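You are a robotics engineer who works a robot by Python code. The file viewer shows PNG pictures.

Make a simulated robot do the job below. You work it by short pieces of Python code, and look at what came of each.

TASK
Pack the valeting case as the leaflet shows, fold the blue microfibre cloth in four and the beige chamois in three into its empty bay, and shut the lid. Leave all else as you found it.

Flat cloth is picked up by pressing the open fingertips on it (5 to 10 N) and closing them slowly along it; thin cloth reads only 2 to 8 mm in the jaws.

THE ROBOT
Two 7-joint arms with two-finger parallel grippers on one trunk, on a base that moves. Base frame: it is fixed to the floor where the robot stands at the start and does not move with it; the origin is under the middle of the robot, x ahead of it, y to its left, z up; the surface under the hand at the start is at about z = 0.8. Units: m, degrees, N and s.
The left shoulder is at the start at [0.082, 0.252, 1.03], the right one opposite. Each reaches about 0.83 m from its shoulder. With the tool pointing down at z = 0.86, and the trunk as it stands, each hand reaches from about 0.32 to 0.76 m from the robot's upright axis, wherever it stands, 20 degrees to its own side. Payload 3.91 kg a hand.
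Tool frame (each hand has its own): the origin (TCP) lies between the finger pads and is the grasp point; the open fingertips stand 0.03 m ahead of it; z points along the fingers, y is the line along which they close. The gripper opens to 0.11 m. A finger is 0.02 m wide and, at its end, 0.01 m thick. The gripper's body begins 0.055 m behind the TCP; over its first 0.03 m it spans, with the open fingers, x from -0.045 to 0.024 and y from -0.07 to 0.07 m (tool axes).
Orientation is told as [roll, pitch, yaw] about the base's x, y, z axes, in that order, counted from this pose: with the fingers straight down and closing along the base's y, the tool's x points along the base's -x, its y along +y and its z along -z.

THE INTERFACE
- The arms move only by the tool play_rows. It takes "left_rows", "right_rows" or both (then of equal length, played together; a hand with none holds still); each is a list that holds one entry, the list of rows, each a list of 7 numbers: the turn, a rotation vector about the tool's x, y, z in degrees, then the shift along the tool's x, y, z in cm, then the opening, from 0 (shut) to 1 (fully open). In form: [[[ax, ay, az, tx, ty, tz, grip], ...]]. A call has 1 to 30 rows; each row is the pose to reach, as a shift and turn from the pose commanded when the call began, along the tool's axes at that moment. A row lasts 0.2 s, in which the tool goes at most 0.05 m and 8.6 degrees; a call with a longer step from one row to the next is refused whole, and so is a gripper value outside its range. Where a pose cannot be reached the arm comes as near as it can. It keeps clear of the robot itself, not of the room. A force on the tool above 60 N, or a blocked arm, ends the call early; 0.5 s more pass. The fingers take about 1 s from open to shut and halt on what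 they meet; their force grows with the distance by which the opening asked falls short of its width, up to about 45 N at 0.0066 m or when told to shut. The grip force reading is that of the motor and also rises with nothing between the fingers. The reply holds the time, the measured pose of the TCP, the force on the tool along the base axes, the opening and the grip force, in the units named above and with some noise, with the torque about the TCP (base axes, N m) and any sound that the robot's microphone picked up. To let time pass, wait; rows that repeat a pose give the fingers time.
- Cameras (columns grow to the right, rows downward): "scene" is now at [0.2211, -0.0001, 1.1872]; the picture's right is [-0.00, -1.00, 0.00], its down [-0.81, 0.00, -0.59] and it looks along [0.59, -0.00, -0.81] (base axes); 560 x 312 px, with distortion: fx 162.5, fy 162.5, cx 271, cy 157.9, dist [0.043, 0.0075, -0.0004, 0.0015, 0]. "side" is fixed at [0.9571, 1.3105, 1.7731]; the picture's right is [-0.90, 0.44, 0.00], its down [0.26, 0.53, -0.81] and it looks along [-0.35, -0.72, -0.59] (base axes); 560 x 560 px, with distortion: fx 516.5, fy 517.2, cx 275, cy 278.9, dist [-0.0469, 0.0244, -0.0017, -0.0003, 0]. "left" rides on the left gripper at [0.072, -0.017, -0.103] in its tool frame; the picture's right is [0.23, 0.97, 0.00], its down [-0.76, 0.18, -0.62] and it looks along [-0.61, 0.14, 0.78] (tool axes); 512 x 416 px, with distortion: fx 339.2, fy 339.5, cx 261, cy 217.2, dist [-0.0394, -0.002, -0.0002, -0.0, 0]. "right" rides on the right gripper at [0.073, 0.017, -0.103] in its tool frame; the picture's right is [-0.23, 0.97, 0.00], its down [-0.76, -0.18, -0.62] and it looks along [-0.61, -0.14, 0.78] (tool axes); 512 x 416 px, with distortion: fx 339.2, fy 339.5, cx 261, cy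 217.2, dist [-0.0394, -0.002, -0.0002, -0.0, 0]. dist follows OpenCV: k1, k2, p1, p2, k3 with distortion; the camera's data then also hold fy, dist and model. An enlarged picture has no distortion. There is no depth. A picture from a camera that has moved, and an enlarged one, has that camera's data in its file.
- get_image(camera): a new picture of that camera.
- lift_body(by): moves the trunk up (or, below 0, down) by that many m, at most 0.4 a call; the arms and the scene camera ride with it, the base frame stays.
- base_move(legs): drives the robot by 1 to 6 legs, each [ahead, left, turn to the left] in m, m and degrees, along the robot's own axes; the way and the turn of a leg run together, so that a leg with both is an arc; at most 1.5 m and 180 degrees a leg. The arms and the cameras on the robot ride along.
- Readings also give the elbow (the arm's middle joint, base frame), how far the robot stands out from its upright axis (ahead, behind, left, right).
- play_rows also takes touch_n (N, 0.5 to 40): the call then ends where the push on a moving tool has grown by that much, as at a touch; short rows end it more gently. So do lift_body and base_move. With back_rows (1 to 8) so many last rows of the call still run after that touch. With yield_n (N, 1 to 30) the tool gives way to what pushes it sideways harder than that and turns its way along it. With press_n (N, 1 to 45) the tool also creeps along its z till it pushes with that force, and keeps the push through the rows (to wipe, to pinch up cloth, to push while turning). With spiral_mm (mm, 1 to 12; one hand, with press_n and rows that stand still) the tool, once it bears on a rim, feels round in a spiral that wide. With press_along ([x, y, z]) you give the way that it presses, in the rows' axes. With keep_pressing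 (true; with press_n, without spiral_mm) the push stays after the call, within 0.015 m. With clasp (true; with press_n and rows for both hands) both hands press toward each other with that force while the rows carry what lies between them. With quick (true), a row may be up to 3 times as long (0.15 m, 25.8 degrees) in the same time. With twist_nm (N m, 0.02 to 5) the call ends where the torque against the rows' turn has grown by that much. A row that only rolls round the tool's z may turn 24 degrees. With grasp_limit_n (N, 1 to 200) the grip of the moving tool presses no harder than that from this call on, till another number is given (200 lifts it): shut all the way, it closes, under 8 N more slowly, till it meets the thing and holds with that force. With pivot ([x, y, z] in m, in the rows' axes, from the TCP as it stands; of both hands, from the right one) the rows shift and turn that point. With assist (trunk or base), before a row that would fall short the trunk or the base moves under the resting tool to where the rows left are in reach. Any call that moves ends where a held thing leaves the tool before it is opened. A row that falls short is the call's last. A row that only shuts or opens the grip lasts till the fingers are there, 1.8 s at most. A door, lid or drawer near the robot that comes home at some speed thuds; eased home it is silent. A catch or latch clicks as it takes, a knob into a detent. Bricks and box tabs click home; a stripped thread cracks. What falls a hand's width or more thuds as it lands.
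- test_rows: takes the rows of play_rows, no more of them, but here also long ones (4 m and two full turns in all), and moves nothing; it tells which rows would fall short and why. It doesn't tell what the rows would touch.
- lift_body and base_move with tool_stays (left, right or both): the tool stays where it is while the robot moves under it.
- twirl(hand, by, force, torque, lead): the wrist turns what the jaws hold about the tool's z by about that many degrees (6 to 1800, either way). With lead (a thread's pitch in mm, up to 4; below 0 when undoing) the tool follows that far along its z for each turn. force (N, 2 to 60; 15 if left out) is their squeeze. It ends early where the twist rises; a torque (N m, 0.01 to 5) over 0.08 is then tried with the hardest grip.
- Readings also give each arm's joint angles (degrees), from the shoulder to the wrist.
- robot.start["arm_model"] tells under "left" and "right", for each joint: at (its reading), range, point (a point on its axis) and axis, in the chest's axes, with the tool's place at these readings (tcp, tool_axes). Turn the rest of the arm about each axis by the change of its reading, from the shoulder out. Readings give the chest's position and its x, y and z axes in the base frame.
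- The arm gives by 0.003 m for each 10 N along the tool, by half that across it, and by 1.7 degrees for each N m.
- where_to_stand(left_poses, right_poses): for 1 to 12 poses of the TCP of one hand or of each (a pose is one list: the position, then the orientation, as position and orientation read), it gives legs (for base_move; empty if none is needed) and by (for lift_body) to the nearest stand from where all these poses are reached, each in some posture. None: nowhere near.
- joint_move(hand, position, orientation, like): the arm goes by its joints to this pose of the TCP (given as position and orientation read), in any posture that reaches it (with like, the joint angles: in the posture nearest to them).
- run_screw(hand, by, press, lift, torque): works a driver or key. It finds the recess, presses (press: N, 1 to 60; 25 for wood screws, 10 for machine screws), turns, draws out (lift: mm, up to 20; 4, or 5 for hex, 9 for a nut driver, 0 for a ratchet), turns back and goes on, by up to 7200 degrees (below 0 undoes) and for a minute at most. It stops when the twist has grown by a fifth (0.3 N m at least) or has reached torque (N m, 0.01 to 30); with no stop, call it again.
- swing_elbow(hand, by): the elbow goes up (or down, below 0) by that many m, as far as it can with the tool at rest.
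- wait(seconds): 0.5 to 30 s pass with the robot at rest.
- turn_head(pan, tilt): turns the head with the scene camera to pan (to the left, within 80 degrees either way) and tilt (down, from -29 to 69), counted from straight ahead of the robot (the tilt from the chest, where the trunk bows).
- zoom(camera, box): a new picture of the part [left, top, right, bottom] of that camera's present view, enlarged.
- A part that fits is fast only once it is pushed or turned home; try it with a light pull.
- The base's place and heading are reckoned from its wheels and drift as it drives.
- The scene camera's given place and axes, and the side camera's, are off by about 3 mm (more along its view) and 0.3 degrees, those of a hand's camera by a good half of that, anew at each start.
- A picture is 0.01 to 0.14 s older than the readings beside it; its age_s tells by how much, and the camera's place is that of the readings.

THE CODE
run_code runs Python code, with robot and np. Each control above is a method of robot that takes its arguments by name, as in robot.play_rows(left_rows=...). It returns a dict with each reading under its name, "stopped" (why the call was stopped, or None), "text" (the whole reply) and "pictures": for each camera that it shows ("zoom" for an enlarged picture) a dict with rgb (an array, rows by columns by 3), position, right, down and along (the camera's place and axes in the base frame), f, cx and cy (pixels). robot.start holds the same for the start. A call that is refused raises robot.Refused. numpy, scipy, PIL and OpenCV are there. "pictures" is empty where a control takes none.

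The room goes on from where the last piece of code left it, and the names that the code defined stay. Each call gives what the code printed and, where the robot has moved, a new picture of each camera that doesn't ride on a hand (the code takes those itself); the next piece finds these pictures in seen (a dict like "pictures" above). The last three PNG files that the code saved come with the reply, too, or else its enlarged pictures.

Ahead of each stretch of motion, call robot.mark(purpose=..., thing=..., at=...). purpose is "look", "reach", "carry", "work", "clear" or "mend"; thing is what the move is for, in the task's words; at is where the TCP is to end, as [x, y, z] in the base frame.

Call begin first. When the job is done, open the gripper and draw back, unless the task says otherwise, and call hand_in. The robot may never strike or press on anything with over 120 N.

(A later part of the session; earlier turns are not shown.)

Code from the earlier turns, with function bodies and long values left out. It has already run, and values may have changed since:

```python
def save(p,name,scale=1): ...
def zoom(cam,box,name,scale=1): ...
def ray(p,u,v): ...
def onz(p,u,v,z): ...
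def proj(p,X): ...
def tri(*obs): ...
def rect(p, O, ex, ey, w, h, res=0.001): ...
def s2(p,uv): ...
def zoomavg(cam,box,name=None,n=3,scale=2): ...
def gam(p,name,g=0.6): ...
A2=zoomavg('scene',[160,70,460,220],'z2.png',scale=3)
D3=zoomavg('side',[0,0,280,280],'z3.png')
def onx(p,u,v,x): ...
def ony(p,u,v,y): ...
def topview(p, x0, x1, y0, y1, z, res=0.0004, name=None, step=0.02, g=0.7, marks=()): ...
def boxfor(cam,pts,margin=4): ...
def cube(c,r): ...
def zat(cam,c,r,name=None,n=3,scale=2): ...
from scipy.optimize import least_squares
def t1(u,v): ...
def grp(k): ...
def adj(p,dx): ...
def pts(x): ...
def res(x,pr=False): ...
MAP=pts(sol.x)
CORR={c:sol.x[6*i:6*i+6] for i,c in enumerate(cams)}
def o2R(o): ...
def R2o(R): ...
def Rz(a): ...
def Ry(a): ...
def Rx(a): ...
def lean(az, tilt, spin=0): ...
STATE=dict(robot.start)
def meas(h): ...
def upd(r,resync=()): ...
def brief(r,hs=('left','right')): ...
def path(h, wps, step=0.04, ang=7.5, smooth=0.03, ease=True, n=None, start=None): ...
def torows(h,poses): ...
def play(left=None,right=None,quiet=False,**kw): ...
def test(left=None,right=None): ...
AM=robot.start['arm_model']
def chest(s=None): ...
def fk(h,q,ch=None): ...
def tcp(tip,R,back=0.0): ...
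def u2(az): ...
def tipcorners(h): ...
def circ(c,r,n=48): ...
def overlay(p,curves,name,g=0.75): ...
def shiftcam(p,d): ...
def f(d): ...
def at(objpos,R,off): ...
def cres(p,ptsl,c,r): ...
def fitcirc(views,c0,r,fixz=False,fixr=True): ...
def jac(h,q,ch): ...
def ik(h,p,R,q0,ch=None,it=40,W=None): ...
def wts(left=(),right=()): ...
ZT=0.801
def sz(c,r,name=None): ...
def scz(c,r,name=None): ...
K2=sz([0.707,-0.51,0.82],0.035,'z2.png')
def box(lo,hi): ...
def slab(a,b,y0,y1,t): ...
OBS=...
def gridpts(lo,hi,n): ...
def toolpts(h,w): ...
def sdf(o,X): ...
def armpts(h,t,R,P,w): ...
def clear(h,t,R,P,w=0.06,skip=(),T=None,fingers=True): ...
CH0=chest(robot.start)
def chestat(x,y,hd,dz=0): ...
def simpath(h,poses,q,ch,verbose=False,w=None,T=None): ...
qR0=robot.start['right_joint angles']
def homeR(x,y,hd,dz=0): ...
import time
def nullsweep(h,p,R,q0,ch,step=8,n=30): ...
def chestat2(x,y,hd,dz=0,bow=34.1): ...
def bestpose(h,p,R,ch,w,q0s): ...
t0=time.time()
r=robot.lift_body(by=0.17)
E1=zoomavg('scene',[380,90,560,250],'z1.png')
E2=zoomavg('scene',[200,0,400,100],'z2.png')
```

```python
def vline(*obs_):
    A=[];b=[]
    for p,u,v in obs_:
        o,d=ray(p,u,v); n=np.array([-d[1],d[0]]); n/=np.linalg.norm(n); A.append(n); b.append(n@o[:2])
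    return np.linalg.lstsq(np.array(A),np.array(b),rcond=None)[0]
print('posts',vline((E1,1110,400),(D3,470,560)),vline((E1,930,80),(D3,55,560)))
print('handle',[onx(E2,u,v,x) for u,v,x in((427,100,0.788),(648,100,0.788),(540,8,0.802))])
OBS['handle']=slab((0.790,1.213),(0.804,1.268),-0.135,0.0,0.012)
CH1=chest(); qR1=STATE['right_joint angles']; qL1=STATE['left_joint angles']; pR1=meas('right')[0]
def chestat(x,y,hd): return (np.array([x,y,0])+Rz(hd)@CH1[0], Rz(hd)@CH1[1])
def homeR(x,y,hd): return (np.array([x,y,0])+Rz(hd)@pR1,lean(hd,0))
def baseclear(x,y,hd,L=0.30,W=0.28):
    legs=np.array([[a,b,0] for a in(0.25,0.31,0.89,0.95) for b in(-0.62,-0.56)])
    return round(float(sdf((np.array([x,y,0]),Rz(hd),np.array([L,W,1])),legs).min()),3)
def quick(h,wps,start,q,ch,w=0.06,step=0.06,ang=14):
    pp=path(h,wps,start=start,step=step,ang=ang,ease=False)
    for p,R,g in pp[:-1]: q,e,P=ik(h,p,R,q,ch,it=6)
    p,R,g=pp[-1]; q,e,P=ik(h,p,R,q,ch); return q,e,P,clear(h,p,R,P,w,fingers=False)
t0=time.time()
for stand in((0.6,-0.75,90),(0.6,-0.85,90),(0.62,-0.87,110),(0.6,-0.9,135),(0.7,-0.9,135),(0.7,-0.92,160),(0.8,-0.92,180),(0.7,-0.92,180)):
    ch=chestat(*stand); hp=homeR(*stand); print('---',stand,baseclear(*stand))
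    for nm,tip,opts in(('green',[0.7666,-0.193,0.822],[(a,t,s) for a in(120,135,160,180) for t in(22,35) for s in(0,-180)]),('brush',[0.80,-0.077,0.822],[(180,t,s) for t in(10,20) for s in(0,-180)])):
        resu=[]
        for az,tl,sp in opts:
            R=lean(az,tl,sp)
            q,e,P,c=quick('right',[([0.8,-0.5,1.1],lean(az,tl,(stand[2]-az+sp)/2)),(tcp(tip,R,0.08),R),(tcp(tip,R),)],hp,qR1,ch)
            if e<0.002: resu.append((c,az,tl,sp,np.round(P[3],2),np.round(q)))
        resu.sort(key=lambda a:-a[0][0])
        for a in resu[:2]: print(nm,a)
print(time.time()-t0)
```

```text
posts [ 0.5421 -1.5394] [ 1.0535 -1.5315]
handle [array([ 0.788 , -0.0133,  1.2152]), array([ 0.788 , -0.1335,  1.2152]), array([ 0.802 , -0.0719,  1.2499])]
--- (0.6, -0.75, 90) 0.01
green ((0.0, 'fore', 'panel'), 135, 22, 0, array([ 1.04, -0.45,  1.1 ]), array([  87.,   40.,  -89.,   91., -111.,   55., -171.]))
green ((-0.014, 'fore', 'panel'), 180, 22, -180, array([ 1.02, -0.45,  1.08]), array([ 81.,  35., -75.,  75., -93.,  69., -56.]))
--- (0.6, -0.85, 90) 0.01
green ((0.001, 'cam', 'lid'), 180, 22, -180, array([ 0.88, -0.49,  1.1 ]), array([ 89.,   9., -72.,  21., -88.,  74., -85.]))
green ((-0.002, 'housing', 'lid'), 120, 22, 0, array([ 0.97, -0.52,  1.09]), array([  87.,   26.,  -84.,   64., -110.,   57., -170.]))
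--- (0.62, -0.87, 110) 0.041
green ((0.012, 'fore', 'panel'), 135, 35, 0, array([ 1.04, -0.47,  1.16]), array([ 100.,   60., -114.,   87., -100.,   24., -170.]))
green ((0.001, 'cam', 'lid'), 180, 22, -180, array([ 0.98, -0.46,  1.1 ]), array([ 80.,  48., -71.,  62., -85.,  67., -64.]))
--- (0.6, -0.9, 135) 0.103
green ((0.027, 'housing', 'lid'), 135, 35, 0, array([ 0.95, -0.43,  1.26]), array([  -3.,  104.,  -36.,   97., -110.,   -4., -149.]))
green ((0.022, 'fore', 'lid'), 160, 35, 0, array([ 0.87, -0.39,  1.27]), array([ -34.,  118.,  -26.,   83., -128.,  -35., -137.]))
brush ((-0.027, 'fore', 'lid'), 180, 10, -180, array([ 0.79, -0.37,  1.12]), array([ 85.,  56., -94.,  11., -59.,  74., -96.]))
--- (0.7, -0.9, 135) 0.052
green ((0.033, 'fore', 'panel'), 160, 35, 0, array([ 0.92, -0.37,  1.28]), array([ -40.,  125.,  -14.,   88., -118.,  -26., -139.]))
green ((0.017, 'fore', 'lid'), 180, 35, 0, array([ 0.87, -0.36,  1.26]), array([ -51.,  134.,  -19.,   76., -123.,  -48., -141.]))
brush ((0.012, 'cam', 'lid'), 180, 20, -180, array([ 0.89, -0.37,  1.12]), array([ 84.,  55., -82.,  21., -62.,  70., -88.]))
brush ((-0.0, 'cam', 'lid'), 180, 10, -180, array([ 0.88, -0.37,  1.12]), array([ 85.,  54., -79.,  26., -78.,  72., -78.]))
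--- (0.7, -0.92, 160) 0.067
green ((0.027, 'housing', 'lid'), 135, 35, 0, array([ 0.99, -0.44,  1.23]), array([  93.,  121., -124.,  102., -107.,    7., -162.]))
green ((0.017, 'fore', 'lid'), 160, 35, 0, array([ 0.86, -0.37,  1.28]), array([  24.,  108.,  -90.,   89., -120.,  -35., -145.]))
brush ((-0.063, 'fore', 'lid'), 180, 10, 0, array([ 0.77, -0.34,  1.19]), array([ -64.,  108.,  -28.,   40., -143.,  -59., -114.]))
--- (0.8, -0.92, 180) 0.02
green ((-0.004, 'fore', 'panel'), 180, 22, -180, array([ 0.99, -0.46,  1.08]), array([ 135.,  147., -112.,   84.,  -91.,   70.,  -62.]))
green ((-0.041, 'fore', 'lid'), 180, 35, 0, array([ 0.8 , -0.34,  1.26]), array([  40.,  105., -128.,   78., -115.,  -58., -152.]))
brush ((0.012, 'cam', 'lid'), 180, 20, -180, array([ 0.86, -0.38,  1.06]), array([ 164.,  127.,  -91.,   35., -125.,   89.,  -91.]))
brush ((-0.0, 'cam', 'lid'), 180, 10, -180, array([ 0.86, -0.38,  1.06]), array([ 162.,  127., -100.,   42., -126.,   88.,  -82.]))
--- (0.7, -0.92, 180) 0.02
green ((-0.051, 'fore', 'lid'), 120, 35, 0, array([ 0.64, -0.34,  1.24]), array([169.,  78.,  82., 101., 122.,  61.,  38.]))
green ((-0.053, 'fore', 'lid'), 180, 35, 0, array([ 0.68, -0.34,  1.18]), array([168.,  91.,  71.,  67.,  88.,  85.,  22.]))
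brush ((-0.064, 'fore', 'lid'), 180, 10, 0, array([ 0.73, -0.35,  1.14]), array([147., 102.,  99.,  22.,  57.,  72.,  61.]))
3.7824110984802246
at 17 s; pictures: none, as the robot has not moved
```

```python
def wrap(a): return (a+180)%360-180
def ev(stand,tip,az,tl,sp,w,via):
    ch=chestat(*stand); hp=homeR(*stand); R=lean(az,tl,sp)
    q,e,P,c=quick('right',[(via,lean(az,tl/2,(wrap(stand[2]-az)+sp)/2)),(tcp(tip,R,0.08),R),(tcp(tip,R),)],hp,qR1,ch,w=w,step=0.08,ang=18)
    lim=np.array(AM['right']['range']); mg=min((q-lim[:,0]).min(),(lim[:,1]-q).min())
    return (c if e<0.002 else (-1,'','')),round(mg),np.round(P[3],2)
JOBS={'g_pick':([0.7666,-0.193,0.822],[(135,30,0),(160,30,0),(180,30,0)],[0.8,-0.5,1.1]),
'g_place':([0.646,-0.284,0.833],[(30,30,0),(50,30,0),(70,30,0)],[0.55,-0.45,1.1]),
'y_pick':([0.707,-0.51,0.822],[(90,10,0),(135,10,0),(135,30,0),(90,30,0)],[0.65,-0.5,1.1]),
'y_place':([0.646,-0.184,0.833],[(30,30,0),(60,30,0),(45,15,0)],[0.55,-0.45,1.1]),
'c_pick':([0.873,-0.505,0.818],[(119,0,0),(119,15,0),(119,-15,0)],[0.75,-0.5,1.1]),
'c_place':([0.546,-0.274,0.829],[(90,0,0),(90,15,0)],[0.55,-0.45,1.1]),
'b_pick':([0.293,-0.49,0.818],[(90,0,0),(90,20,0)],[0.45,-0.5,1.1]),
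'b_place':([0.546,-0.12,0.829],[(90,0,0),(90,20,0)],[0.55,-0.45,1.1]),
'o_pick':([0.893,-0.28,0.818],[(170,0,0),(170,15,0),(170,0,-180),(170,-15,0),(170,-15,-180)],[0.85,-0.5,1.1]),
'o_place':([0.44,-0.25,0.829],[(90,0,0),(90,15,0),(90,0,-180),(90,-15,0)],[0.5,-0.45,1.1]),
'br_pick':([0.81,-0.077,0.822],[(180,15,0),(180,25,0),(180,22,-180)],[0.85,-0.5,1.1]),
'br_place':([0.44,-0.113,0.833],[(90,20,0),(90,22,-180)],[0.5,-0.45,1.1])}
t0=time.time()
for stand in((0.6,-0.85,120),(0.66,-0.86,120),(0.55,-0.88,120),(0.6,-0.9,135),(0.7,-0.9,135),(0.52,-0.92,135)):
    print('---',stand,baseclear(*stand))
    for nm,(tip,opts,via) in JOBS.items():
        print('  ',nm,' '.join('%s:%.3f%s/%d'%(o,c[0],c[1][:2]+c[2][:3],mg) for o in opts for c,mg,el in[ev(stand,tip,*o,0.055,via)] if c[0]>-1))
print(time.time()-t0)
```

```text
--- (0.6, -0.85, 120) 0.044
   g_pick (135, 30, 0):0.019fopan/4 (160, 30, 0):-0.003folid/3
   g_place (30, 30, 0):-0.048folid/17 (50, 30, 0):-0.035folid/20 (70, 30, 0):-0.019folid/25
   y_pick 
   y_place (30, 30, 0):-0.053folid/24 (60, 30, 0):-0.059folid/32 (45, 15, 0):-0.061folid/33
   c_pick (119, 0, 0):0.027fopan/1 (119, -15, 0):0.031fopan/8
   c_place (90, 0, 0):-0.060folid/32 (90, 15, 0):-0.044folid/34
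   b_pick (90, 0, 0):0.102hotab/18 (90, 20, 0):0.089hotab/14
   b_place (90, 0, 0):0.012uplid/19 (90, 20, 0):-0.061folid/41
   o_pick (170, 15, 0):-0.027fopan/3 (170, 0, -180):0.013fopan/42 (170, -15, -180):0.024calid/39
   o_place (90, 0, 0):-0.009uplid/33 (90, 15, 0):-0.025uplid/36 (90, 0, -180):-0.006uplid/38 (90, -15, 0):0.028howal/27
   br_pick (180, 22, -180):0.017uplid/9
   br_place (90, 20, 0):0.028howal/26 (90, 22, -180):0.026howal/31
--- (0.66, -0.86, 120) 0.039
   g_pick (135, 30, 0):-0.000fopan/10
   g_place (30, 30, 0):-0.043folid/18 (50, 30, 0):-0.033folid/21 (70, 30, 0):-0.021folid/26
   y_pick (90, 10, 0):-0.000uppan/3 (135, 10, 0):-0.007fopan/1 (90, 30, 0):0.060folid/0
   y_place (30, 30, 0):-0.049folid/25 (60, 30, 0):-0.058folid/32 (45, 15, 0):-0.061folid/33
   c_pick (119, 0, 0):0.011fopan/0 (119, -15, 0):0.012fopan/9
   c_place (90, 0, 0):-0.054folid/32 (90, 15, 0):-0.039folid/35
   b_pick (90, 0, 0):0.102hotab/3 (90, 20, 0):0.089hotab/2
   b_place (90, 20, 0):-0.041folid/43
   o_pick (170, 15, 0):-0.027fopan/4 (170, 0, -180):0.004fopan/42 (170, -15, -180):0.018fopan/32
   o_place (90, 0, 0):0.037howal/26 (90, 15, 0):0.007uplid/33 (90, 0, -180):0.037howal/26
   br_pick 
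   br_place 
--- (0.55, -0.88, 120) 0.045
   g_pick (160, 30, 0):-0.029folid/4
   g_place (30, 30, 0):-0.020folid/19 (50, 30, 0):-0.010folid/24 (70, 30, 0):0.002folid/23
   y_pick 
   y_place (30, 30, 0):-0.032folid/26 (60, 30, 0):-0.047folid/30 (45, 15, 0):-0.048folid/34
   c_pick (119, 0, 0):0.033fopan/8 (119, 15, 0):0.006fopan/6 (119, -15, 0):0.043fopan/15
   c_place (90, 0, 0):-0.033folid/32 (90, 15, 0):-0.016folid/36
   b_pick (90, 0, 0):0.102hotab/29 (90, 20, 0):0.089hotab/25
   b_place (90, 20, 0):-0.029folid/42
   o_pick (170, 15, 0):-0.027fopan/9 (170, 0, -180):0.021fopan/50 (170, -15, -180):0.024calid/40
   o_place (90, 0, 0):0.015uplid/33 (90, 15, 0):-0.000uplid/37 (90, 0, -180):0.015uplid/37 (90, -15, 0):0.028howal/25
   br_pick 
   br_place (90, 20, 0):0.028howal/28 (90, 22, -180):0.026howal/33
--- (0.6, -0.9, 135) 0.103
   g_pick (160, 30, 0):-0.018folid/20 (180, 30, 0):-0.040folid/17
   g_place (30, 30, 0):-0.040folid/20 (50, 30, 0):-0.025folid/24 (70, 30, 0):-0.013folid/24
   y_pick 
   y_place (30, 30, 0):-0.055folid/26 (60, 30, 0):-0.050folid/32 (45, 15, 0):-0.052folid/37
   c_pick (119, 0, 0):0.021fopan/5 (119, 15, 0):0.009fopan/3 (119, -15, 0):0.046fopan/11
   c_place (90, 0, 0):-0.051folid/36 (90, 15, 0):-0.038folid/39
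   b_pick (90, 0, 0):0.102hotab/31 (90, 20, 0):0.089hotab/25
   b_place (90, 0, 0):-0.007uplid/31 (90, 20, 0):-0.055folid/44
   o_pick (170, 0, 0):-0.055folid/5 (170, 15, 0):-0.027fopan/19 (170, 0, -180):0.018fopan/25 (170, -15, 0):-0.052folid/2 (170, -15, -180):0.024calid/20
   o_place (90, 0, 0):-0.013uplid/33 (90, 15, 0):-0.027uplid/36 (90, 0, -180):-0.010uplid/38 (90, -15, 0):0.024uplid/26
   br_pick 
   br_place (90, 20, 0):0.028howal/43 (90, 22, -180):0.025uplid/43
--- (0.7, -0.9, 135) 0.052
   g_pick (135, 30, 0):0.021holid/18 (160, 30, 0):0.016folid/13 (180, 30, 0):-0.006folid/8
   g_place (30, 30, 0):-0.048folid/18 (50, 30, 0):-0.036folid/21 (70, 30, 0):-0.024folid/26
   y_pick (90, 10, 0):0.023uppan/1 (135, 10, 0):0.026fopan/0
   y_place (30, 30, 0):-0.054folid/25 (60, 30, 0):-0.058folid/32 (45, 15, 0):-0.061folid/33
   c_pick (119, -15, 0):0.032fopan/8
   c_place (90, 0, 0):-0.058folid/33 (90, 15, 0):-0.044folid/36
   b_pick (90, 0, 0):0.102hotab/21 (90, 20, 0):0.089hotab/18
   b_place (90, 20, 0):-0.051folid/44
   o_pick (170, 0, 0):-0.016capan/1 (170, 15, 0):-0.027fopan/10 (170, 0, -180):0.013fopan/41 (170, -15, -180):0.024calid/40
   o_place (90, 0, 0):0.026uplid/35 (90, 15, 0):-0.004uplid/38 (90, 0, -180):0.026uplid/37
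   br_pick (180, 22, -180):0.027calid/14
   br_place 
--- (0.52, -0.92, 135) 0.061
   g_pick (135, 30, 0):-0.025folid/30 (160, 30, 0):-0.043folid/23 (180, 30, 0):-0.044folid/10
   g_place (30, 30, 0):-0.008folid/26 (50, 30, 0):0.004folid/30 (70, 30, 0):0.011holid/23
   y_pick (135, 30, 0):0.062fopan/0
   y_place (30, 30, 0):-0.023folid/32 (60, 30, 0):-0.028folid/33 (45, 15, 0):-0.043folid/42
   c_pick (119, 0, 0):0.040hopan/14 (119, 15, 0):0.020fopan/9 (119, -15, 0):0.051fopan/5
   c_place (90, 0, 0):-0.021folid/41 (90, 15, 0):-0.008folid/38
   b_pick (90, 0, 0):0.102hotab/30 (90, 20, 0):0.089hotab/22
   b_place (90, 0, 0):0.028uplid/24 (90, 20, 0):-0.021folid/48
   o_pick (170, 0, 0):-0.052folid/15 (170, 15, 0):-0.027fopan/23 (170, 0, -180):0.024fopan/18 (170, -15, 0):-0.054folid/4 (170, -15, -180):0.024calid/23
   o_place (90, 0, 0):0.008uplid/35 (90, 15, 0):-0.002uplid/39 (90, 0, -180):0.010uplid/39 (90, -15, 0):0.028howal/26
   br_pick 
   br_place (90, 20, 0):0.028howal/44 (90, 22, -180):0.026howal/45
2.8991708755493164
at 17 s; pictures: none, as the robot has not moved
```

```python
LIM=np.array(AM['right']['range'])
def armclear(P,t,R):
    X=np.vstack([np.linspace(P[1],P[3],7),np.linspace(P[3],P[5],8)]); best=(9,'')
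    for k in('lid','handle','panel','table','leaflet','wall_r','wall_far'):
        d=sdf(OBS[k],X)-0.06; i=d.argmin()
        if d[i]<best[0]: best=(round(float(d[i]),3),('up' if i<7 else 'fo')+k[:3])
    return best
def ev2(stand,tip,az,tl,sp,via):
    ch=chestat(*stand); hp=homeR(*stand); R=lean(az,tl,sp); p=tcp(tip,R)
    q,e,P,c=quick('right',[(via,lean(az,tl/2,(wrap(stand[2]-az)+sp)/2)),(p,R)],hp,qR1,ch,step=0.1,ang=22)
    b=None
    for q,P in nullsweep('right',p,R,q,ch,step=10,n=16):
        mg=min((q-LIM[:,0]).min(),(LIM[:,1]-q).min())
        if mg<6: continue
        c=armclear(P,p,R)
        if b is None or c[0]>b[0][0]: b=(c,np.round(P[3,2],2),round(q[5]))
    return b
t0=time.time()
for stand in((0.6,-0.8,100),(0.6,-0.85,120),(0.6,-0.87,135),(0.66,-0.88,135),(0.52,-0.92,135)):
    print('---',stand,baseclear(*stand))
    for nm,(tip,opts,via) in JOBS.items():
        print('  ',nm,' '.join('%s:%.3f%s/z%.2f/%d'%(o,b[0][0],b[0][1],b[1],b[2]) for o in opts for b in[ev2(stand,tip,*o,via)] if b))
print(time.time()-t0)
```

```text
--- (0.6, -0.8, 100) -0.026
   g_pick (135, 30, 0):0.039folid/z1.21/20
   g_place (30, 30, 0):-0.010uplid/z1.23/71 (50, 30, 0):-0.001folid/z1.03/108 (70, 30, 0):0.007folid/z1.02/100
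   y_pick 
   y_place (30, 30, 0):-0.007uplid/z1.20/70 (60, 30, 0):-0.029folid/z1.23/56 (45, 15, 0):-0.039folid/z1.23/54
   c_pick (119, -15, 0):0.028fopan/z1.20/67
   c_place (90, 0, 0):0.010folid/z0.98/107 (90, 15, 0):0.014folid/z0.98/100
   b_pick 
   b_place (90, 20, 0):0.009folid/z1.17/48
   o_pick (170, 0, -180):0.020fopan/z1.23/50 (170, -15, -180):0.027fopan/z1.16/79
   o_place (90, 0, 0):0.073uplid/z1.09/86 (90, 15, 0):0.074uplid/z1.21/50 (90, 0, -180):0.071uplid/z1.09/85
   br_pick 
   br_place 
--- (0.6, -0.85, 120) 0.044
   g_pick (135, 30, 0):0.035fopan/z1.20/24 (160, 30, 0):0.048fopan/z1.28/-21
   g_place (30, 30, 0):-0.032folid/z1.07/108 (50, 30, 0):-0.011folid/z1.03/108 (70, 30, 0):0.004folid/z1.01/102
   y_pick 
   y_place (30, 30, 0):-0.033uplid/z1.22/70 (60, 30, 0):-0.047folid/z1.02/97 (45, 15, 0):-0.051folid/z1.17/73
   c_pick (119, -15, 0):0.072fopan/z1.32/28
   c_place (90, 0, 0):-0.013folid/z0.98/107 (90, 15, 0):0.008folid/z0.96/104
   b_pick (90, 0, 0):0.171fowal/z1.20/57 (90, 20, 0):0.164fotab/z1.14/78
   b_place (90, 0, 0):0.030uplid/z1.15/67 (90, 20, 0):-0.015uplid/z1.21/43
   o_pick (170, 15, 0):-0.027fopan/z1.32/-27 (170, 0, -180):0.015fopan/z1.19/60 (170, -15, -180):0.027folid/z1.18/76
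   o_place (90, 0, 0):0.066uplid/z1.22/53 (90, 15, 0):0.062uplid/z1.23/47 (90, 0, -180):0.058uplid/z1.21/55 (90, -15, 0):0.082uplid/z1.16/73
   br_pick (180, 22, -180):0.019uplid/z1.11/76
   br_place (90, 20, 0):0.085uplid/z1.15/52 (90, 22, -180):0.080uplid/z1.16/49
--- (0.6, -0.87, 135) 0.082
   g_pick (160, 30, 0):0.046folid/z1.28/-21 (180, 30, 0):0.025folid/z1.27/-38
   g_place (30, 30, 0):-0.039folid/z1.07/109 (50, 30, 0):-0.015folid/z1.04/108 (70, 30, 0):0.005folid/z1.02/101
   y_pick 
   y_place (30, 30, 0):-0.045uplid/z1.22/73 (60, 30, 0):-0.044folid/z1.00/100 (45, 15, 0):-0.050folid/z1.17/73
   c_pick (119, -15, 0):0.072fopan/z1.32/29
   c_place (90, 0, 0):-0.021folid/z0.97/108 (90, 15, 0):0.012folid/z0.94/107
   b_pick (90, 0, 0):0.171uplid/z1.22/53 (90, 20, 0):0.164fotab/z1.15/79
   b_place (90, 0, 0):0.007uplid/z1.20/57 (90, 20, 0):-0.029uplid/z1.22/45
   o_pick (170, 0, 0):0.003folid/z1.33/-15 (170, 15, 0):-0.027fopan/z1.31/-35 (170, 0, -180):0.029fopan/z1.27/41 (170, -15, -180):0.027folid/z1.19/72
   o_place (90, 0, 0):0.053uplid/z1.23/51 (90, 15, 0):0.048uplid/z1.24/51 (90, 0, -180):0.047uplid/z1.23/52 (90, -15, 0):0.060uplid/z1.21/63
   br_pick (180, 22, -180):0.028fopan/z1.16/63
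   br_place (90, 20, 0):0.062uplid/z1.20/47 (90, 22, -180):0.065uplid/z1.21/45
--- (0.66, -0.88, 135) 0.066
   g_pick (135, 30, 0):0.039folid/z1.22/21 (160, 30, 0):0.048fopan/z1.28/-19 (180, 30, 0):0.040folid/z1.27/-35
   g_place (30, 30, 0):-0.046folid/z1.09/107 (50, 30, 0):-0.029folid/z1.05/107 (70, 30, 0):-0.002folid/z1.01/104
   y_pick 
   y_place (30, 30, 0):-0.045uplid/z1.22/72 (60, 30, 0):-0.050folid/z1.01/100 (45, 15, 0):-0.052folid/z1.17/73
   c_pick 
   c_place (90, 0, 0):-0.023folid/z0.98/107 (90, 15, 0):-0.002folid/z0.96/105
   b_pick (90, 0, 0):0.171fowal/z1.21/53 (90, 20, 0):0.164fotab/z1.15/76
   b_place (90, 0, 0):0.009uplid/z1.17/63 (90, 20, 0):-0.029uplid/z1.21/45
   o_pick (170, 0, 0):0.015folid/z1.33/-13 (170, 15, 0):-0.027fopan/z1.32/-30 (170, 0, -180):0.029fopan/z1.29/33 (170, -15, -180):0.027folid/z1.19/73
   o_place (90, 0, 0):0.054uplid/z1.22/54 (90, 15, 0):0.049uplid/z1.23/50 (90, 0, -180):0.045uplid/z1.00/103 (90, -15, 0):0.068uplid/z1.17/71
   br_pick (180, 22, -180):0.028fopan/z1.15/62
   br_place (90, 20, 0):0.070uplid/z1.16/51 (90, 22, -180):0.067uplid/z1.17/49
--- (0.52, -0.92, 135) 0.061
   g_pick (135, 30, 0):0.016folid/z1.27/-16 (160, 30, 0):0.002folid/z1.25/-39 (180, 30, 0):-0.018folid/z1.22/-56
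   g_place (30, 30, 0):0.012folid/z1.05/107 (50, 30, 0):0.033folid/z1.01/104 (70, 30, 0):0.038folid/z1.01/93
   y_pick 
   y_place (30, 30, 0):-0.002uplid/z1.22/69 (60, 30, 0):-0.009folid/z1.00/92 (45, 15, 0):-0.016folid/z0.98/103
   c_pick (119, 0, 0):0.049fopan/z1.30/33 (119, 15, 0):0.020fopan/z1.28/23 (119, -15, 0):0.075fopan/z1.32/35
   c_place (90, 0, 0):0.021folid/z0.97/108 (90, 15, 0):0.052folid/z0.94/103
   b_pick (90, 0, 0):0.171fowal/z1.20/59 (90, 20, 0):0.164fotab/z1.14/83
   b_place (90, 0, 0):0.064uplid/z1.18/62 (90, 20, 0):0.018folid/z0.99/86
   o_pick (170, 0, 0):-0.027folid/z1.29/-29 (170, 15, 0):-0.027fopan/z1.27/-47 (170, 0, -180):0.029fopan/z1.20/58 (170, -15, 0):-0.059folid/z1.28/-24 (170, -15, -180):0.027folid/z1.18/72
   o_place (90, 0, 0):0.073folid/z0.98/107 (90, 15, 0):0.069folid/z0.97/100 (90, 0, -180):0.075fowal/z0.98/108 (90, -15, 0):0.096uplid/z1.20/66
   br_pick 
   br_place (90, 20, 0):0.094uplid/z1.19/46 (90, 22, -180):0.099uplid/z1.20/43
4.838455438613892
at 17 s; pictures: none, as the robot has not moved
```

```python
pL1,RL1=meas('left')
def evh(h,stand,tip,az,tl,sp,via,w=0.055):
    ch=chestat(*stand); x,y,hd=stand
    hp=homeR(*stand) if h=='right' else (np.array([x,y,0])+Rz(hd)@pL1,Rz(hd)@RL1)
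    R=lean(az,tl,sp); lim=np.array(AM[h]['range'])
    q,e,P,c=quick(h,[(via,lean(az,tl/2,(wrap(hd-az)+sp)/2)),(tcp(tip,R,0.08),R),(tcp(tip,R),)],hp,qR1 if h=='right' else qL1,ch,w=w,step=0.09,ang=20)
    mg=min((q-lim[:,0]).min(),(lim[:,1]-q).min())
    return (armclear(P,None,None) if e<0.002 else (-1,'')),round(mg),q
t0=time.time()
J2={'g_place':([0.646,-0.284,0.833],[(0,30,0),(30,30,0),(60,30,0)],[0.55,-0.45,1.1]),
'y_pick':([0.707,-0.51,0.822],[(90,15,0),(45,20,0),(135,20,0)],[0.65,-0.5,1.1]),
'y_place':([0.646,-0.184,0.833],[(30,20,0),(60,20,0)],[0.55,-0.45,1.1]),
'c_pick':([0.873,-0.505,0.818],[(119,0,0),(119,-15,0)],[0.75,-0.5,1.1]),
'c_place':([0.546,-0.274,0.829],[(90,0,0),(90,-15,0)],[0.55,-0.45,1.1]),
'b_pick':([0.293,-0.49,0.818],[(90,0,0),(90,15,0)],[0.45,-0.5,1.1]),
'b_place':([0.546,-0.12,0.829],[(90,0,0),(90,15,0)],[0.55,-0.45,1.1]),
'o_place':([0.44,-0.25,0.829],[(90,0,-180),(90,-15,-180)],[0.5,-0.45,1.1]),
'br_place':([0.44,-0.113,0.833],[(90,22,-180)],[0.5,-0.45,1.1])}
for h,stand in(('right',(0.42,-0.97,135)),('right',(0.45,-0.95,150)),('right',(0.42,-0.94,165)),('right',(0.5,-0.94,180)),('right',(0.35,-1.0,120)),('right',(0.5,-0.95,120))):
    print('---',h,stand,baseclear(*stand,0.28,0.28))
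    for nm,(tip,opts,via) in J2.items():
        print('  ',nm,' '.join('%s:%.3f%s/%d'%(o,c[0],c[1],mg) for o in opts for c,mg,q in[evh(h,stand,tip,*o,via)] if c[0]>-1))
J3={'g_pick':([0.7666,-0.193,0.822],[(120,35,0),(140,30,0),(165,30,0)],[0.87,-0.5,1.1]),
'o_pick':([0.893,-0.28,0.818],[(170,0,0),(170,0,-180),(170,-10,-180)],[0.87,-0.5,1.1]),
'br_pick':([0.81,-0.077,0.822],[(180,15,0),(180,22,-180)],[0.87,-0.5,1.1])}
for h,stand in(('left',(0.9,-0.93,0)),('left',(1.0,-0.93,0)),('left',(1.1,-0.93,20)),('left',(1.2,-0.95,45))):
    print('---',h,stand,baseclear(*stand,0.28,0.28))
    for nm,(tip,opts,via) in J3.items():
        print('  ',nm,' '.join('%s:%.3f%s/%d'%(o,c[0],c[1],mg) for o in opts for c,mg,q in[evh(h,stand,tip,*o,via)] if c[0]>-1))
print(time.time()-t0)
```

```text
--- right (0.42, -0.97, 135) 0.045
   g_place (0, 30, 0):0.053folid/30 (30, 30, 0):0.057folid/36 (60, 30, 0):0.059folid/29
   y_pick (90, 15, 0):0.130fopan/8 (45, 20, 0):0.130fopan/5 (135, 20, 0):0.144fopan/15
   y_place (30, 20, 0):0.034folid/45 (60, 20, 0):0.017folid/55
   c_pick 
   c_place (90, 0, 0):0.046folid/42 (90, -15, 0):0.048folid/28
   b_pick (90, 0, 0):0.125uplid/32 (90, 15, 0):0.134uplid/25
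   b_place (90, 15, 0):0.068folid/24
   o_place (90, 0, -180):0.085uplid/41 (90, -15, -180):0.119uplid/29
   br_place (90, 22, -180):0.118uplid/48
--- right (0.45, -0.95, 150) 0.006
   g_place (0, 30, 0):0.040folid/35 (30, 30, 0):0.045folid/32 (60, 30, 0):0.059folid/14
   y_pick (90, 15, 0):0.163folid/0 (45, 20, 0):0.168fotab/0 (135, 20, 0):0.152fopan/0
   y_place (30, 20, 0):0.025folid/37 (60, 20, 0):0.005folid/24
   c_pick (119, 0, 0):0.049fopan/13
   c_place (90, 0, 0):0.036folid/39 (90, -15, 0):0.039folid/32
   b_pick (90, 0, 0):0.127uplid/24 (90, 15, 0):0.151uplid/18
   b_place (90, 0, 0):0.085uplid/15 (90, 15, 0):0.050folid/25
   o_place (90, 0, -180):0.060uplid/52 (90, -15, -180):0.081uplid/40
   br_place (90, 22, -180):0.086uplid/42
--- right (0.42, -0.94, 165) -0.015
   g_place (0, 30, 0):0.068folid/12 (30, 30, 0):0.087fowal/15 (60, 30, 0):0.082folid/10
   y_pick (90, 15, 0):0.119folid/16 (45, 20, 0):0.146folid/9 (135, 20, 0):0.093folid/26
   y_place (30, 20, 0):0.043folid/13 (60, 20, 0):0.048folid/17
   c_pick (119, 0, 0):0.044folid/37 (119, -15, 0):0.021folid/42
   c_place (90, 0, 0):0.075folid/17 (90, -15, 0):0.058folid/13
   b_pick (90, 0, 0):0.167fowal/9 (90, 15, 0):0.169fotab/3
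   b_place (90, 0, 0):0.089folid/10 (90, 15, 0):0.073folid/11
   o_place (90, 0, -180):0.080uplid/21 (90, -15, -180):0.098uplid/23
   br_place (90, 22, -180):0.087fowal/2
--- right (0.5, -0.94, 180) 0.04
   g_place (0, 30, 0):0.074fowal/26 (30, 30, 0):0.087fowal/21 (60, 30, 0):0.084folid/20
   y_pick (90, 15, 0):0.122folid/14 (45, 20, 0):0.150folid/7 (135, 20, 0):0.098folid/11
   y_place (60, 20, 0):0.068folid/21
   c_pick (119, 0, 0):0.045folid/20 (119, -15, 0):0.024folid/2
   c_place (90, 0, 0):0.123fowal/25 (90, -15, 0):0.113folid/16
   b_pick (90, 0, 0):0.165fowal/10 (90, 15, 0):0.170fotab/5
   b_place (90, 0, 0):0.130folid/14 (90, 15, 0):0.129folid/22
   o_place (90, 0, -180):0.098uplid/20 (90, -15, -180):0.083uplid/13
   br_place (90, 22, -180):0.098uplid/23
--- right (0.35, -1.0, 120) 0.069
   g_place (0, 30, 0):0.095fowal/30 (30, 30, 0):0.087fowal/38 (60, 30, 0):0.076folid/33
   y_pick (90, 15, 0):0.161fopan/21 (45, 20, 0):0.168fotab/18 (135, 20, 0):0.158folid/2
   y_place (30, 20, 0):0.094folid/22 (60, 20, 0):0.053folid/43
   c_pick 
   c_place (90, 0, 0):0.089folid/24 (90, -15, 0):0.128folid/1
   b_pick (90, 0, 0):0.168fowal/29 (90, 15, 0):0.170fotab/28
   b_place 
   o_place (90, 0, -180):0.128fowal/37
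   br_place 
--- right (0.5, -0.95, 120) 0.101
   g_place (0, 30, 0):0.031folid/20 (30, 30, 0):0.032folid/25 (60, 30, 0):0.037folid/28
   y_pick (90, 15, 0):0.089fopan/5 (45, 20, 0):0.075uppan/7 (135, 20, 0):0.085fopan/7
   y_place (30, 20, 0):0.015folid/35 (60, 20, 0):-0.010folid/43
   c_pick (119, 0, 0):0.040fopan/8 (119, -15, 0):0.053fopan/7
   c_place (90, 0, 0):0.026folid/33 (90, -15, 0):0.039folid/23
   b_pick (90, 0, 0):0.149uplid/30 (90, 15, 0):0.154uplid/28
   b_place 
   o_place (90, 0, -180):0.105folid/37
   br_place 
--- left (0.9, -0.93, 0) 0.03
   g_pick (120, 35, 0):-0.036folid/4 (140, 30, 0):-0.050folid/13 (165, 30, 0):-0.053folid/19
   o_pick (170, 0, 0):-0.035folid/13 (170, 0, -180):-0.035folid/10 (170, -10, -180):-0.043folid/4
   br_pick (180, 15, 0):0.009uplid/18 (180, 22, -180):0.022uplid/15
--- left (1.0, -0.93, 0) 0.03
   g_pick (120, 35, 0):-0.009folid/6 (140, 30, 0):-0.011folid/6 (165, 30, 0):-0.005folid/11
   o_pick (170, 0, -180):0.004folid/3 (170, -10, -180):-0.009folid/0
   br_pick 
--- left (1.1, -0.93, 20) 0.063
   g_pick (120, 35, 0):-0.002folid/6 (140, 30, 0):0.000folid/10 (165, 30, 0):0.008folid/15
   o_pick (170, 0, 0):0.010folid/20 (170, 0, -180):0.010folid/19 (170, -10, -180):0.013folid/2
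   br_pick 
--- left (1.2, -0.95, 45) 0.13
   g_pick (120, 35, 0):0.015folid/5 (140, 30, 0):0.013folid/1 (165, 30, 0):0.031folid/18
   o_pick (170, 0, 0):0.029fopan/22 (170, 0, -180):0.029fopan/20 (170, -10, -180):0.014folid/13
   br_pick 
2.342963218688965
at 17 s; pictures: none, as the robot has not moved
```

```python
def leg(a,b):
    th=np.radians(wrap(b[2]-a[2])); d=Rz(-a[2])@np.array([b[0]-a[0],b[1]-a[1],0])
    if abs(th)<1e-4: return [float(d[0]),float(d[1]),0.0]
    V=np.array([[np.sin(th),-(1-np.cos(th))],[1-np.cos(th),np.sin(th)]])/th
    v=np.linalg.solve(V,d[:2]); return [float(v[0]),float(v[1]),float(np.degrees(th))]
def legpts(a,l,n=12):
    out=[]
    for s in np.linspace(0,1,n):
        th=np.radians(l[2])*s
        V=np.eye(2) if abs(th)<1e-6 else np.array([[np.sin(th),-(1-np.cos(th))],[1-np.cos(th),np.sin(th)]])/th
        d=Rz(a[2])[:2,:2]@(V@np.array(l[:2])*s); out.append((a[0]+d[0],a[1]+d[1],a[2]+l[2]*s))
    return out
def drive(stands,**kw):
    a=list(STATE['robot x, y, heading']); legs=[]
    for b in stands: legs.append(leg(a,b)); a=b
    r=robot.base_move(legs=legs,**kw); upd(r,('left','right'))
    print(np.round(legs,3).tolist(),'->',r['robot x, y, heading'],r['stopped'],'t',r['time_s']); return r
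a=(0,0,0); W=[(-0.16,-0.13,0),(0.05,-1.08,90)]
for b in W:
    print([(round(s[0],2),round(s[1],2),baseclear(*s,0.35,0.3)) for s in legpts(a,leg(a,b))]); a=b
robot.mark(purpose='reach',thing='yellow applicator pad and the parts behind the lid',at=[0.707,-0.51,0.85])
r=drive(W); print(r['text'])
```

```text
[(np.float64(0.0), np.float64(0.0), 0.26), (np.float64(-0.01), np.float64(-0.01), 0.248), (np.float64(-0.03), np.float64(-0.02), 0.236), (np.float64(-0.04), np.float64(-0.04), 0.225), (np.float64(-0.06), np.float64(-0.05), 0.213), (np.float64(-0.07), np.float64(-0.06), 0.201), (np.float64(-0.09), np.float64(-0.07), 0.189), (np.float64(-0.1), np.float64(-0.08), 0.177), (np.float64(-0.12), np.float64(-0.09), 0.166), (np.float64(-0.13), np.float64(-0.11), 0.157), (np.float64(-0.15), np.float64(-0.12), 0.149), (np.float64(-0.16), np.float64(-0.13), 0.143)]
[(np.float64(-0.16), np.float64(-0.13), 0.143), (np.float64(-0.21), np.float64(-0.22), 0.118), (np.float64(-0.24), np.float64(-0.31), 0.094), (np.float64(-0.26), np.float64(-0.4), 0.074), (np.float64(-0.27), np.float64(-0.5), 0.062), (np.float64(-0.26), np.float64(-0.6), 0.054), (np.float64(-0.24), np.float64(-0.7), 0.034), (np.float64(-0.2), np.float64(-0.79), 0.037), (np.float64(-0.16), np.float64(-0.87), 0.05), (np.float64(-0.1), np.float64(-0.95), 0.067), (np.float64(-0.03), np.float64(-1.02), 0.087), (np.float64(0.05), np.float64(-1.08), 0.11)]
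[[-0.163, -0.127, 0.1], [-0.581, -0.911, 90.0]] -> [0.0594, -1.0887, 89.8] None t 26.5
time_s: 26.5
left_position: [-0.139, -0.6875, 1.2115]
left_orientation: [0.1, -4.9, 89.8]
left_force: [0.0, 0.0, -0.2]
left_ft_torque: [0.0, 0.0, 0.0]
left_gripper_width: 0.0768
left_finger_force: 0.0
left_joint angles: [118.0, 43.3, -65.0, 114.4, 105.6, -113.9, 75.0]
left_elbow: [-0.4, -0.791, 1.261]
right_position: [0.2384, -0.767, 1.2076]
right_orientation: [-0.4, 0.0, 89.9]
right_force: [-0.2, -0.1, 0.1]
right_ft_torque: [0.0, -0.04, -0.01]
right_gripper_width: 0.11
right_finger_force: 0.1
right_joint angles: [116.3, 40.9, -59.1, 125.4, -62.4, 115.1, -87.7]
right_elbow: [0.511, -0.782, 1.2571]
trunk travel left (down, up): [-0.462, 0.052]
robot x, y, heading: [0.0594, -1.0887, 89.8]
stands out: [0.44, 0.28, 0.53, 0.53]
chest position: [0.0606, -1.0656, 1.2124]
chest axes: [[0.0004, 0.9476, -0.3195], [-1.0, 0.0005, 0.0003], [0.0004, 0.3195, 0.9476]]
head pan, tilt: [-0.1, 53.6]
cut short: leg 2
at 27 s; pictures: scene, side
```

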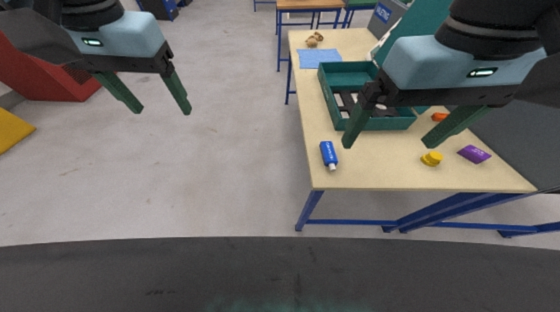

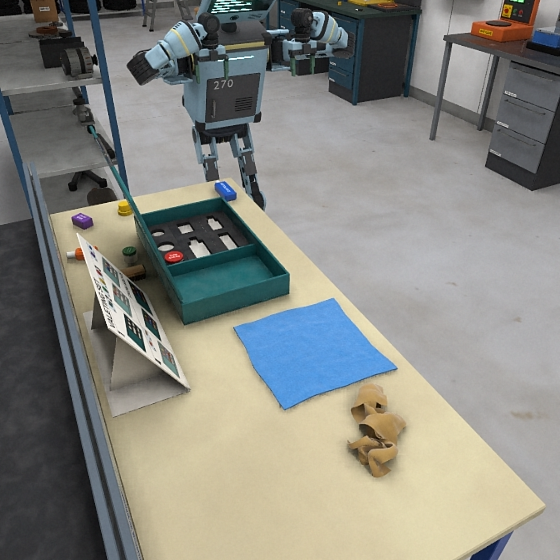

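```python
E3=zoomavg('scene',[280,110,560,250],'z1.png',scale=3)
E4=zoomavg('side',[120,0,360,240],'z2.png')
print(E3['position'],E3['along'])
```

```text
[ 0.0606 -0.9406  1.3762] [ 0.001   0.5932 -0.805 ]
at 27 s; pictures: z1.png, z2.png
```

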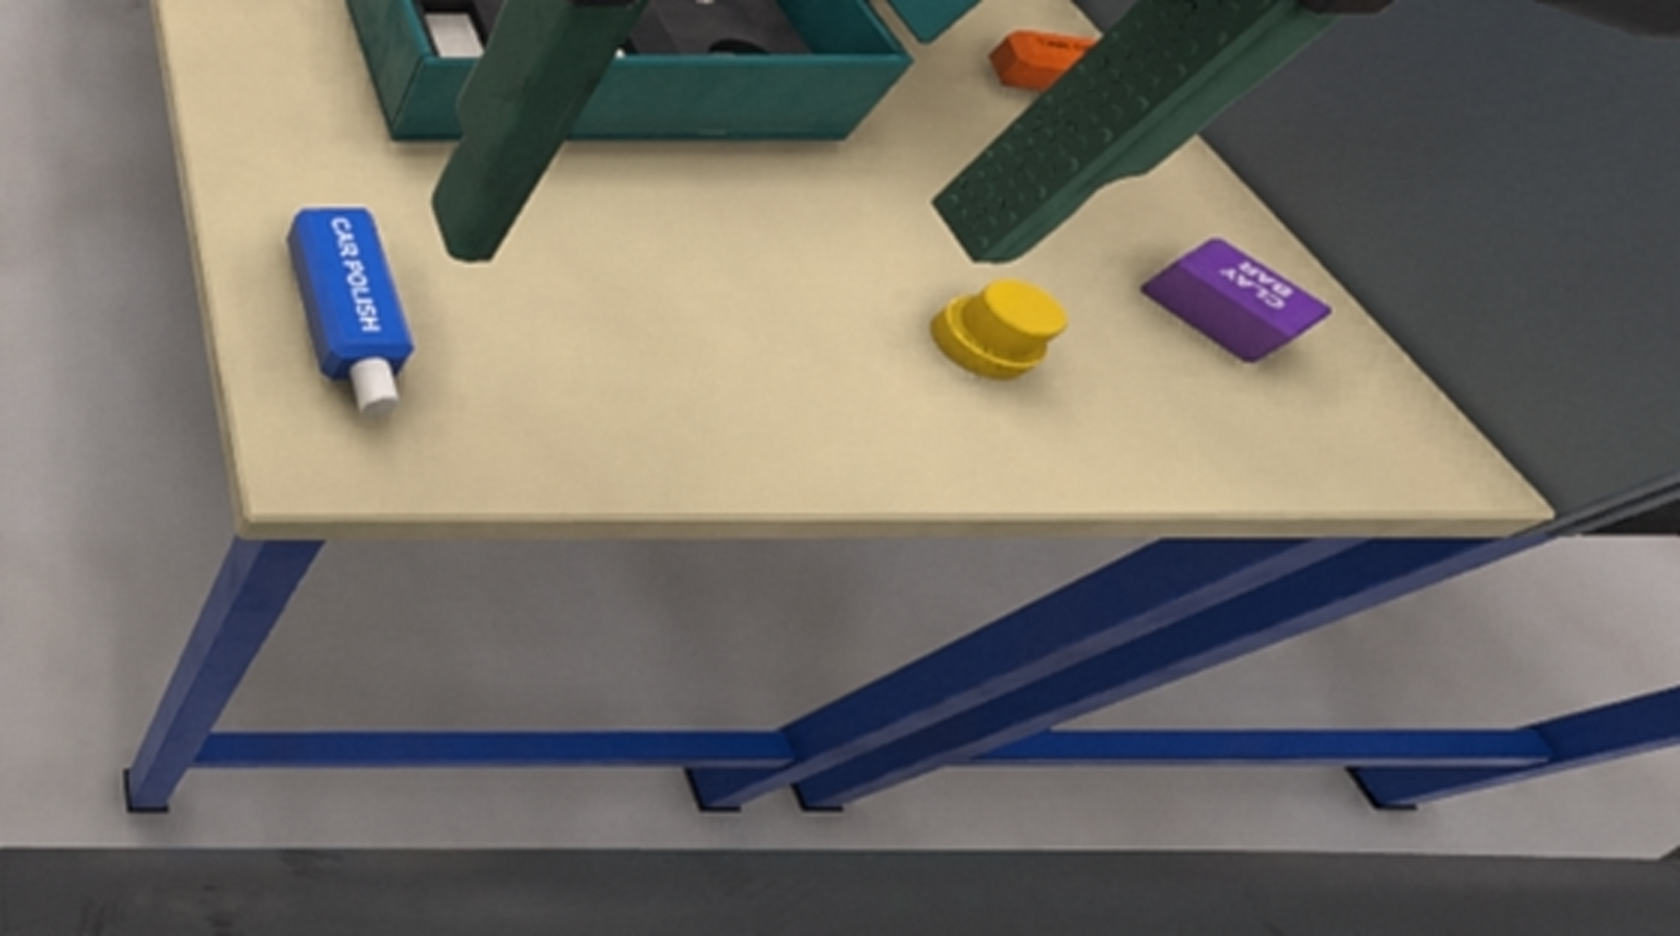

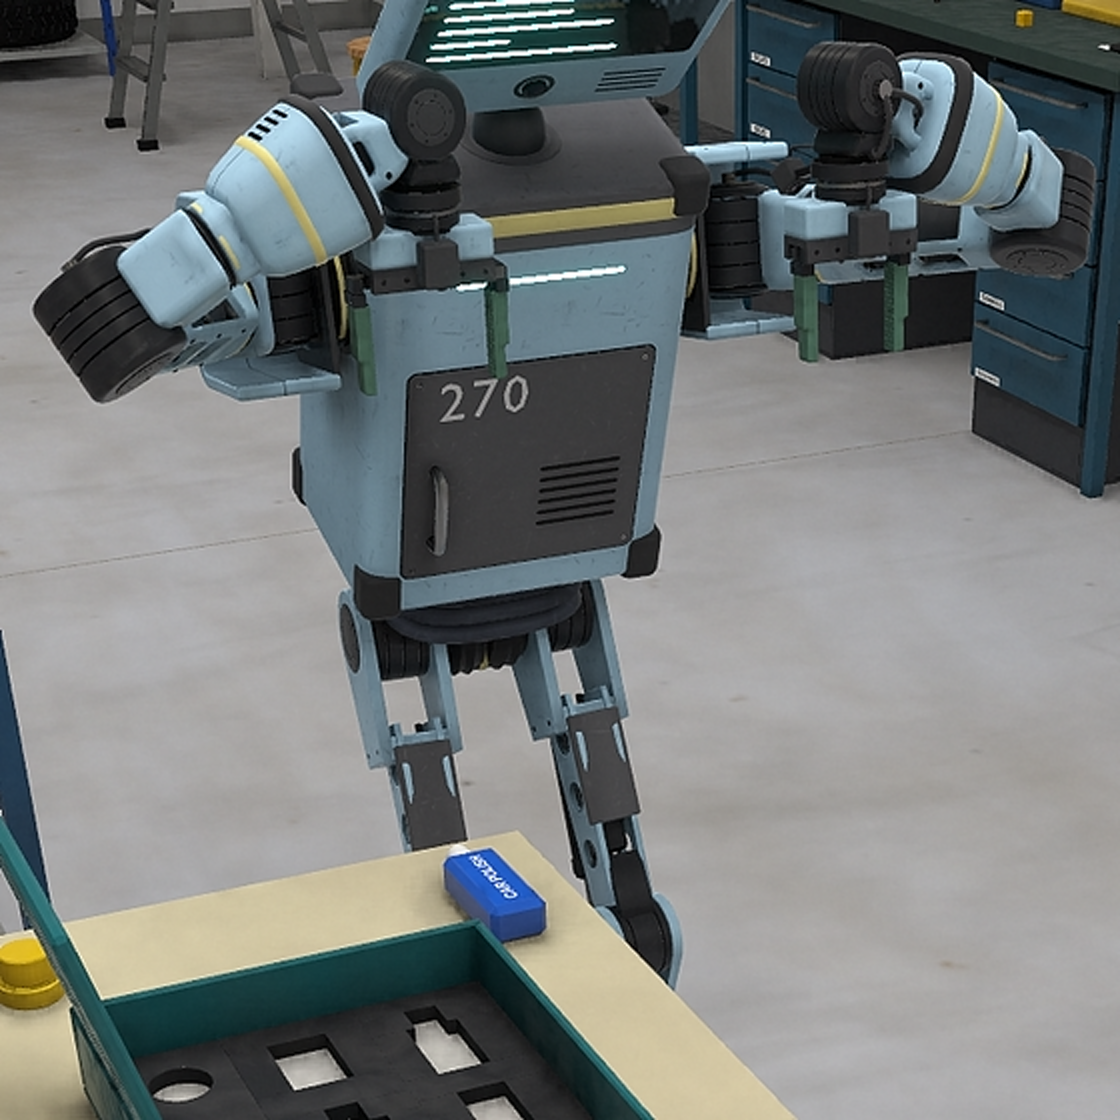

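```python
def camM(p): return np.stack([p['right'],p['down'],p['along']],1)
_M0=camM(A2); SC_t=_M0.T@CORR['scene'][:3]; SC_r=_M0.T@CORR['scene'][3:]
def fixscene(p):
    M=camM(p); return adj(p,np.r_[M@SC_t,M@SC_r])
LOC=np.zeros(3)  # map = Rz(LOC[2]) @ odom + LOC[:2]
def o2m(X,L=None):
    L=LOC if L is None else L; return np.array(X)@Rz(L[2]).T+[L[0],L[1],0]
def m2o(X,L=None):
    L=LOC if L is None else L; return (np.array(X)-[L[0],L[1],0])@Rz(L[2])
def tomap(p,L=None):
    L=LOC if L is None else L; q=dict(p); q['position']=o2m(p['position'],L)
    for k in('right','down','along'): q[k]=Rz(L[2])@np.array(p[k])
    return q
def localize(items):
    def f(L): return np.concatenate([(onz(tomap(p,L),*uv,X[2])-X)[:2] for p,uv,X in items])
    s=least_squares(f,LOC); print('LOC',s.x,'res',np.round(s.fun,4)); return s.x
E3c=fixscene(E3)
LOC=localize([(E3c,(427,57),MAP['c_nrt']),(E3c,(912,58),MAP['c_frt']),(E3c,(393,140),np.array([0.374,-0.345,0.801])),(E3c,(845,140),np.array([0.707,-0.345,0.801]))])
Em=tomap(E3c)
print('table',onz(Em,245,517,ZT),onz(Em,1553,515,ZT))
print('feet',onz(Em,128,810,0),onz(Em,167,810,0),onz(Em,125,770,0),onz(Em,700,810,0),onz(Em,740,810,0))
print('brace',ony(Em,500,767,-0.605),ony(Em,500,733,-0.575))
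print('yellow',tri((Em,1025,308),(K2,540,385)))
x,e=fitcirc([(K2,[(362,710),(400,748),(470,769),(550,773),(640,765),(720,742),(785,700)]),(Em,[(932,330),(945,355),(970,372),(1000,378),(1030,370)])],[0.707,-0.51,ZT],0.028,True,False); print(x,e)
```

```text
LOC [-0.0016 -0.0009  0.1447] res [ 0.0003  0.0006 -0.0015  0.0002 -0.     -0.0006  0.0013 -0.0003]
table [ 0.2188 -0.6537  0.801 ] [ 0.9695 -0.6504  0.801 ]
feet [ 0.2469 -0.6332  0.    ] [ 0.2926 -0.633   0.    ] [ 0.2471 -0.5883  0.    ] [ 0.9169 -0.6309  0.    ] [ 0.9637 -0.6307  0.    ]
brace [ 0.6581 -0.605   0.0834] [ 0.6567 -0.575   0.1088]
yellow (array([ 0.7077, -0.5297,  0.838 ]), [0.0, 0.0])
[ 0.7085 -0.527   0.801   0.0302] 0.0027624641797918854
at 27 s; pictures: none, as the robot has not moved
```

```python
OBS['panel']=box([0.973,-0.655,0.7],[1.02,1.06,1.018]); OBS['table']=box([0.219,-0.652,0.76],[0.975,1.056,0.801])
JQ={'y_pick':([0.708,-0.528,0.822],[(60,15,0),(100,15,0),(20,15,0)],[0.62,-0.5,1.1]),
'y_place':([0.646,-0.184,0.833],[(35,15,0)],[0.55,-0.45,1.1]),
'g_place':([0.646,-0.284,0.833],[(30,30,0)],[0.55,-0.45,1.1]),
'c_pick':([0.873,-0.505,0.818],[(119,-10,0)],[0.75,-0.5,1.1]),
'c_place':([0.546,-0.274,0.829],[(90,-10,0)],[0.55,-0.45,1.1]),
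'b_pick':([0.293,-0.49,0.818],[(90,15,0)],[0.45,-0.5,1.1]),
'b_place':([0.546,-0.12,0.829],[(90,15,0)],[0.55,-0.45,1.1])}
def score(stand,J):
    out=[]
    for nm,(tip,opts,via) in J.items():
        b=max((min(c[0],0.004*mg),c[0],mg,o) for o in opts for c,mg,q in[evh('right',stand,tip,*o,via)]); out.append((nm,)+b)
    return out
t0=time.time(); resu=[]
for hd in(75,90,105,120):
  for x in(0.22,0.3,0.38,0.46):
    for y in(-0.85,-0.91):
        o=score((x,y,hd),JQ); resu.append((min(a[1] for a in o),(x,y,hd),[(a[0],a[2],a[3]) for a in o]))
resu.sort(key=lambda a:-a[0])
for a in resu[:6]: print(a)
JP={'g_pick':([0.7666,-0.193,0.822],[(130,35,0),(145,30,0),(160,30,0),(180,25,-180)],[0.85,-0.5,1.1]),
'o_pick':([0.893,-0.28,0.818],[(170,0,-180),(170,-10,-180),(170,0,0),(170,-10,0)],[0.85,-0.5,1.1]),
'br_pick':([0.81,-0.077,0.822],[(180,15,0),(180,22,-180)],[0.85,-0.5,1.1])}
resu=[]
for hd in(120,135,150):
  for x in(0.62,0.67,0.72,0.77):
    for y in(-0.87,-0.91):
        o=score((x,y,hd),JP); resu.append((min(a[1] for a in o),(x,y,hd),[(a[0],a[2],a[3],a[4]) for a in o]))
resu.sort(key=lambda a:-a[0])
for a in resu[:6]: print(a)
print(time.time()-t0)
```

```text
(0.032, (0.22, -0.91, 120), [('y_pick', 0.174, 16), ('y_place', 0.074, 52), ('g_place', 0.087, 37), ('c_pick', 0.06, 11), ('c_place', 0.098, 17), ('b_pick', 0.151, 8), ('b_place', 0.119, 8)])
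(0.012, (0.3, -0.85, 120), [('y_pick', 0.174, 3), ('y_place', 0.017, 47), ('g_place', 0.056, 5), ('c_pick', 0.037, 23), ('c_place', 0.033, 36), ('b_pick', 0.122, 9), ('b_place', 0.038, 34)])
(0.0, (0.22, -0.85, 120), [('y_pick', 0.157, 14), ('y_place', 0.056, 50), ('g_place', 0.087, 11), ('c_pick', 0.051, 22), ('c_place', 0.079, 24), ('b_pick', 0.128, 0), ('b_place', 0.088, 22)])
(-0.016, (0.46, -0.91, 120), [('y_pick', 0.102, 1), ('y_place', -0.016, 36), ('g_place', 0.02, 24), ('c_pick', 0.056, 4), ('c_place', 0.005, 28), ('b_pick', 0.132, 25), ('b_place', 0.026, 32)])
(-0.027, (0.46, -0.85, 105), [('y_pick', 0.043, 1), ('y_place', -0.027, 33), ('g_place', 0.01, 21), ('c_pick', 0.039, 8), ('c_place', -0.005, 26), ('b_pick', 0.139, 22), ('b_place', 0.016, 34)])
(-1, (0.22, -0.85, 75), [('y_pick', 0.157, 33), ('y_place', -1, 6), ('g_place', 0.087, 29), ('c_pick', -1, 0), ('c_place', -1, 1), ('b_pick', 0.17, 29), ('b_place', -1, 1)])
(0.021, (0.62, -0.87, 135), [('g_pick', 0.04, 26, (145, 30, 0)), ('o_pick', 0.031, 31, (170, -10, -180)), ('br_pick', 0.021, 29, (180, 22, -180))])
(0.02, (0.72, -0.91, 150), [('g_pick', 0.029, 32, (160, 30, 0)), ('o_pick', 0.026, 26, (170, -10, -180)), ('br_pick', 0.021, 5, (180, 22, -180))])
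(0.02, (0.77, -0.91, 150), [('g_pick', 0.043, 29, (160, 30, 0)), ('o_pick', 0.024, 30, (170, -10, -180)), ('br_pick', 0.02, 22, (180, 22, -180))])
(0.019, (0.67, -0.87, 135), [('g_pick', 0.024, 32, (180, 25, -180)), ('o_pick', 0.026, 36, (170, -10, -180)), ('br_pick', 0.019, 42, (180, 22, -180))])
(0.014, (0.77, -0.87, 150), [('g_pick', 0.037, 22, (160, 30, 0)), ('o_pick', 0.027, 29, (170, -10, -180)), ('br_pick', 0.014, 7, (180, 22, -180))])
(0.011, (0.72, -0.87, 135), [('g_pick', 0.04, 14, (160, 30, 0)), ('o_pick', 0.02, 36, (170, -10, -180)), ('br_pick', 0.011, 44, (180, 22, -180))])
7.460552453994751
at 27 s; pictures: none, as the robot has not moved
```

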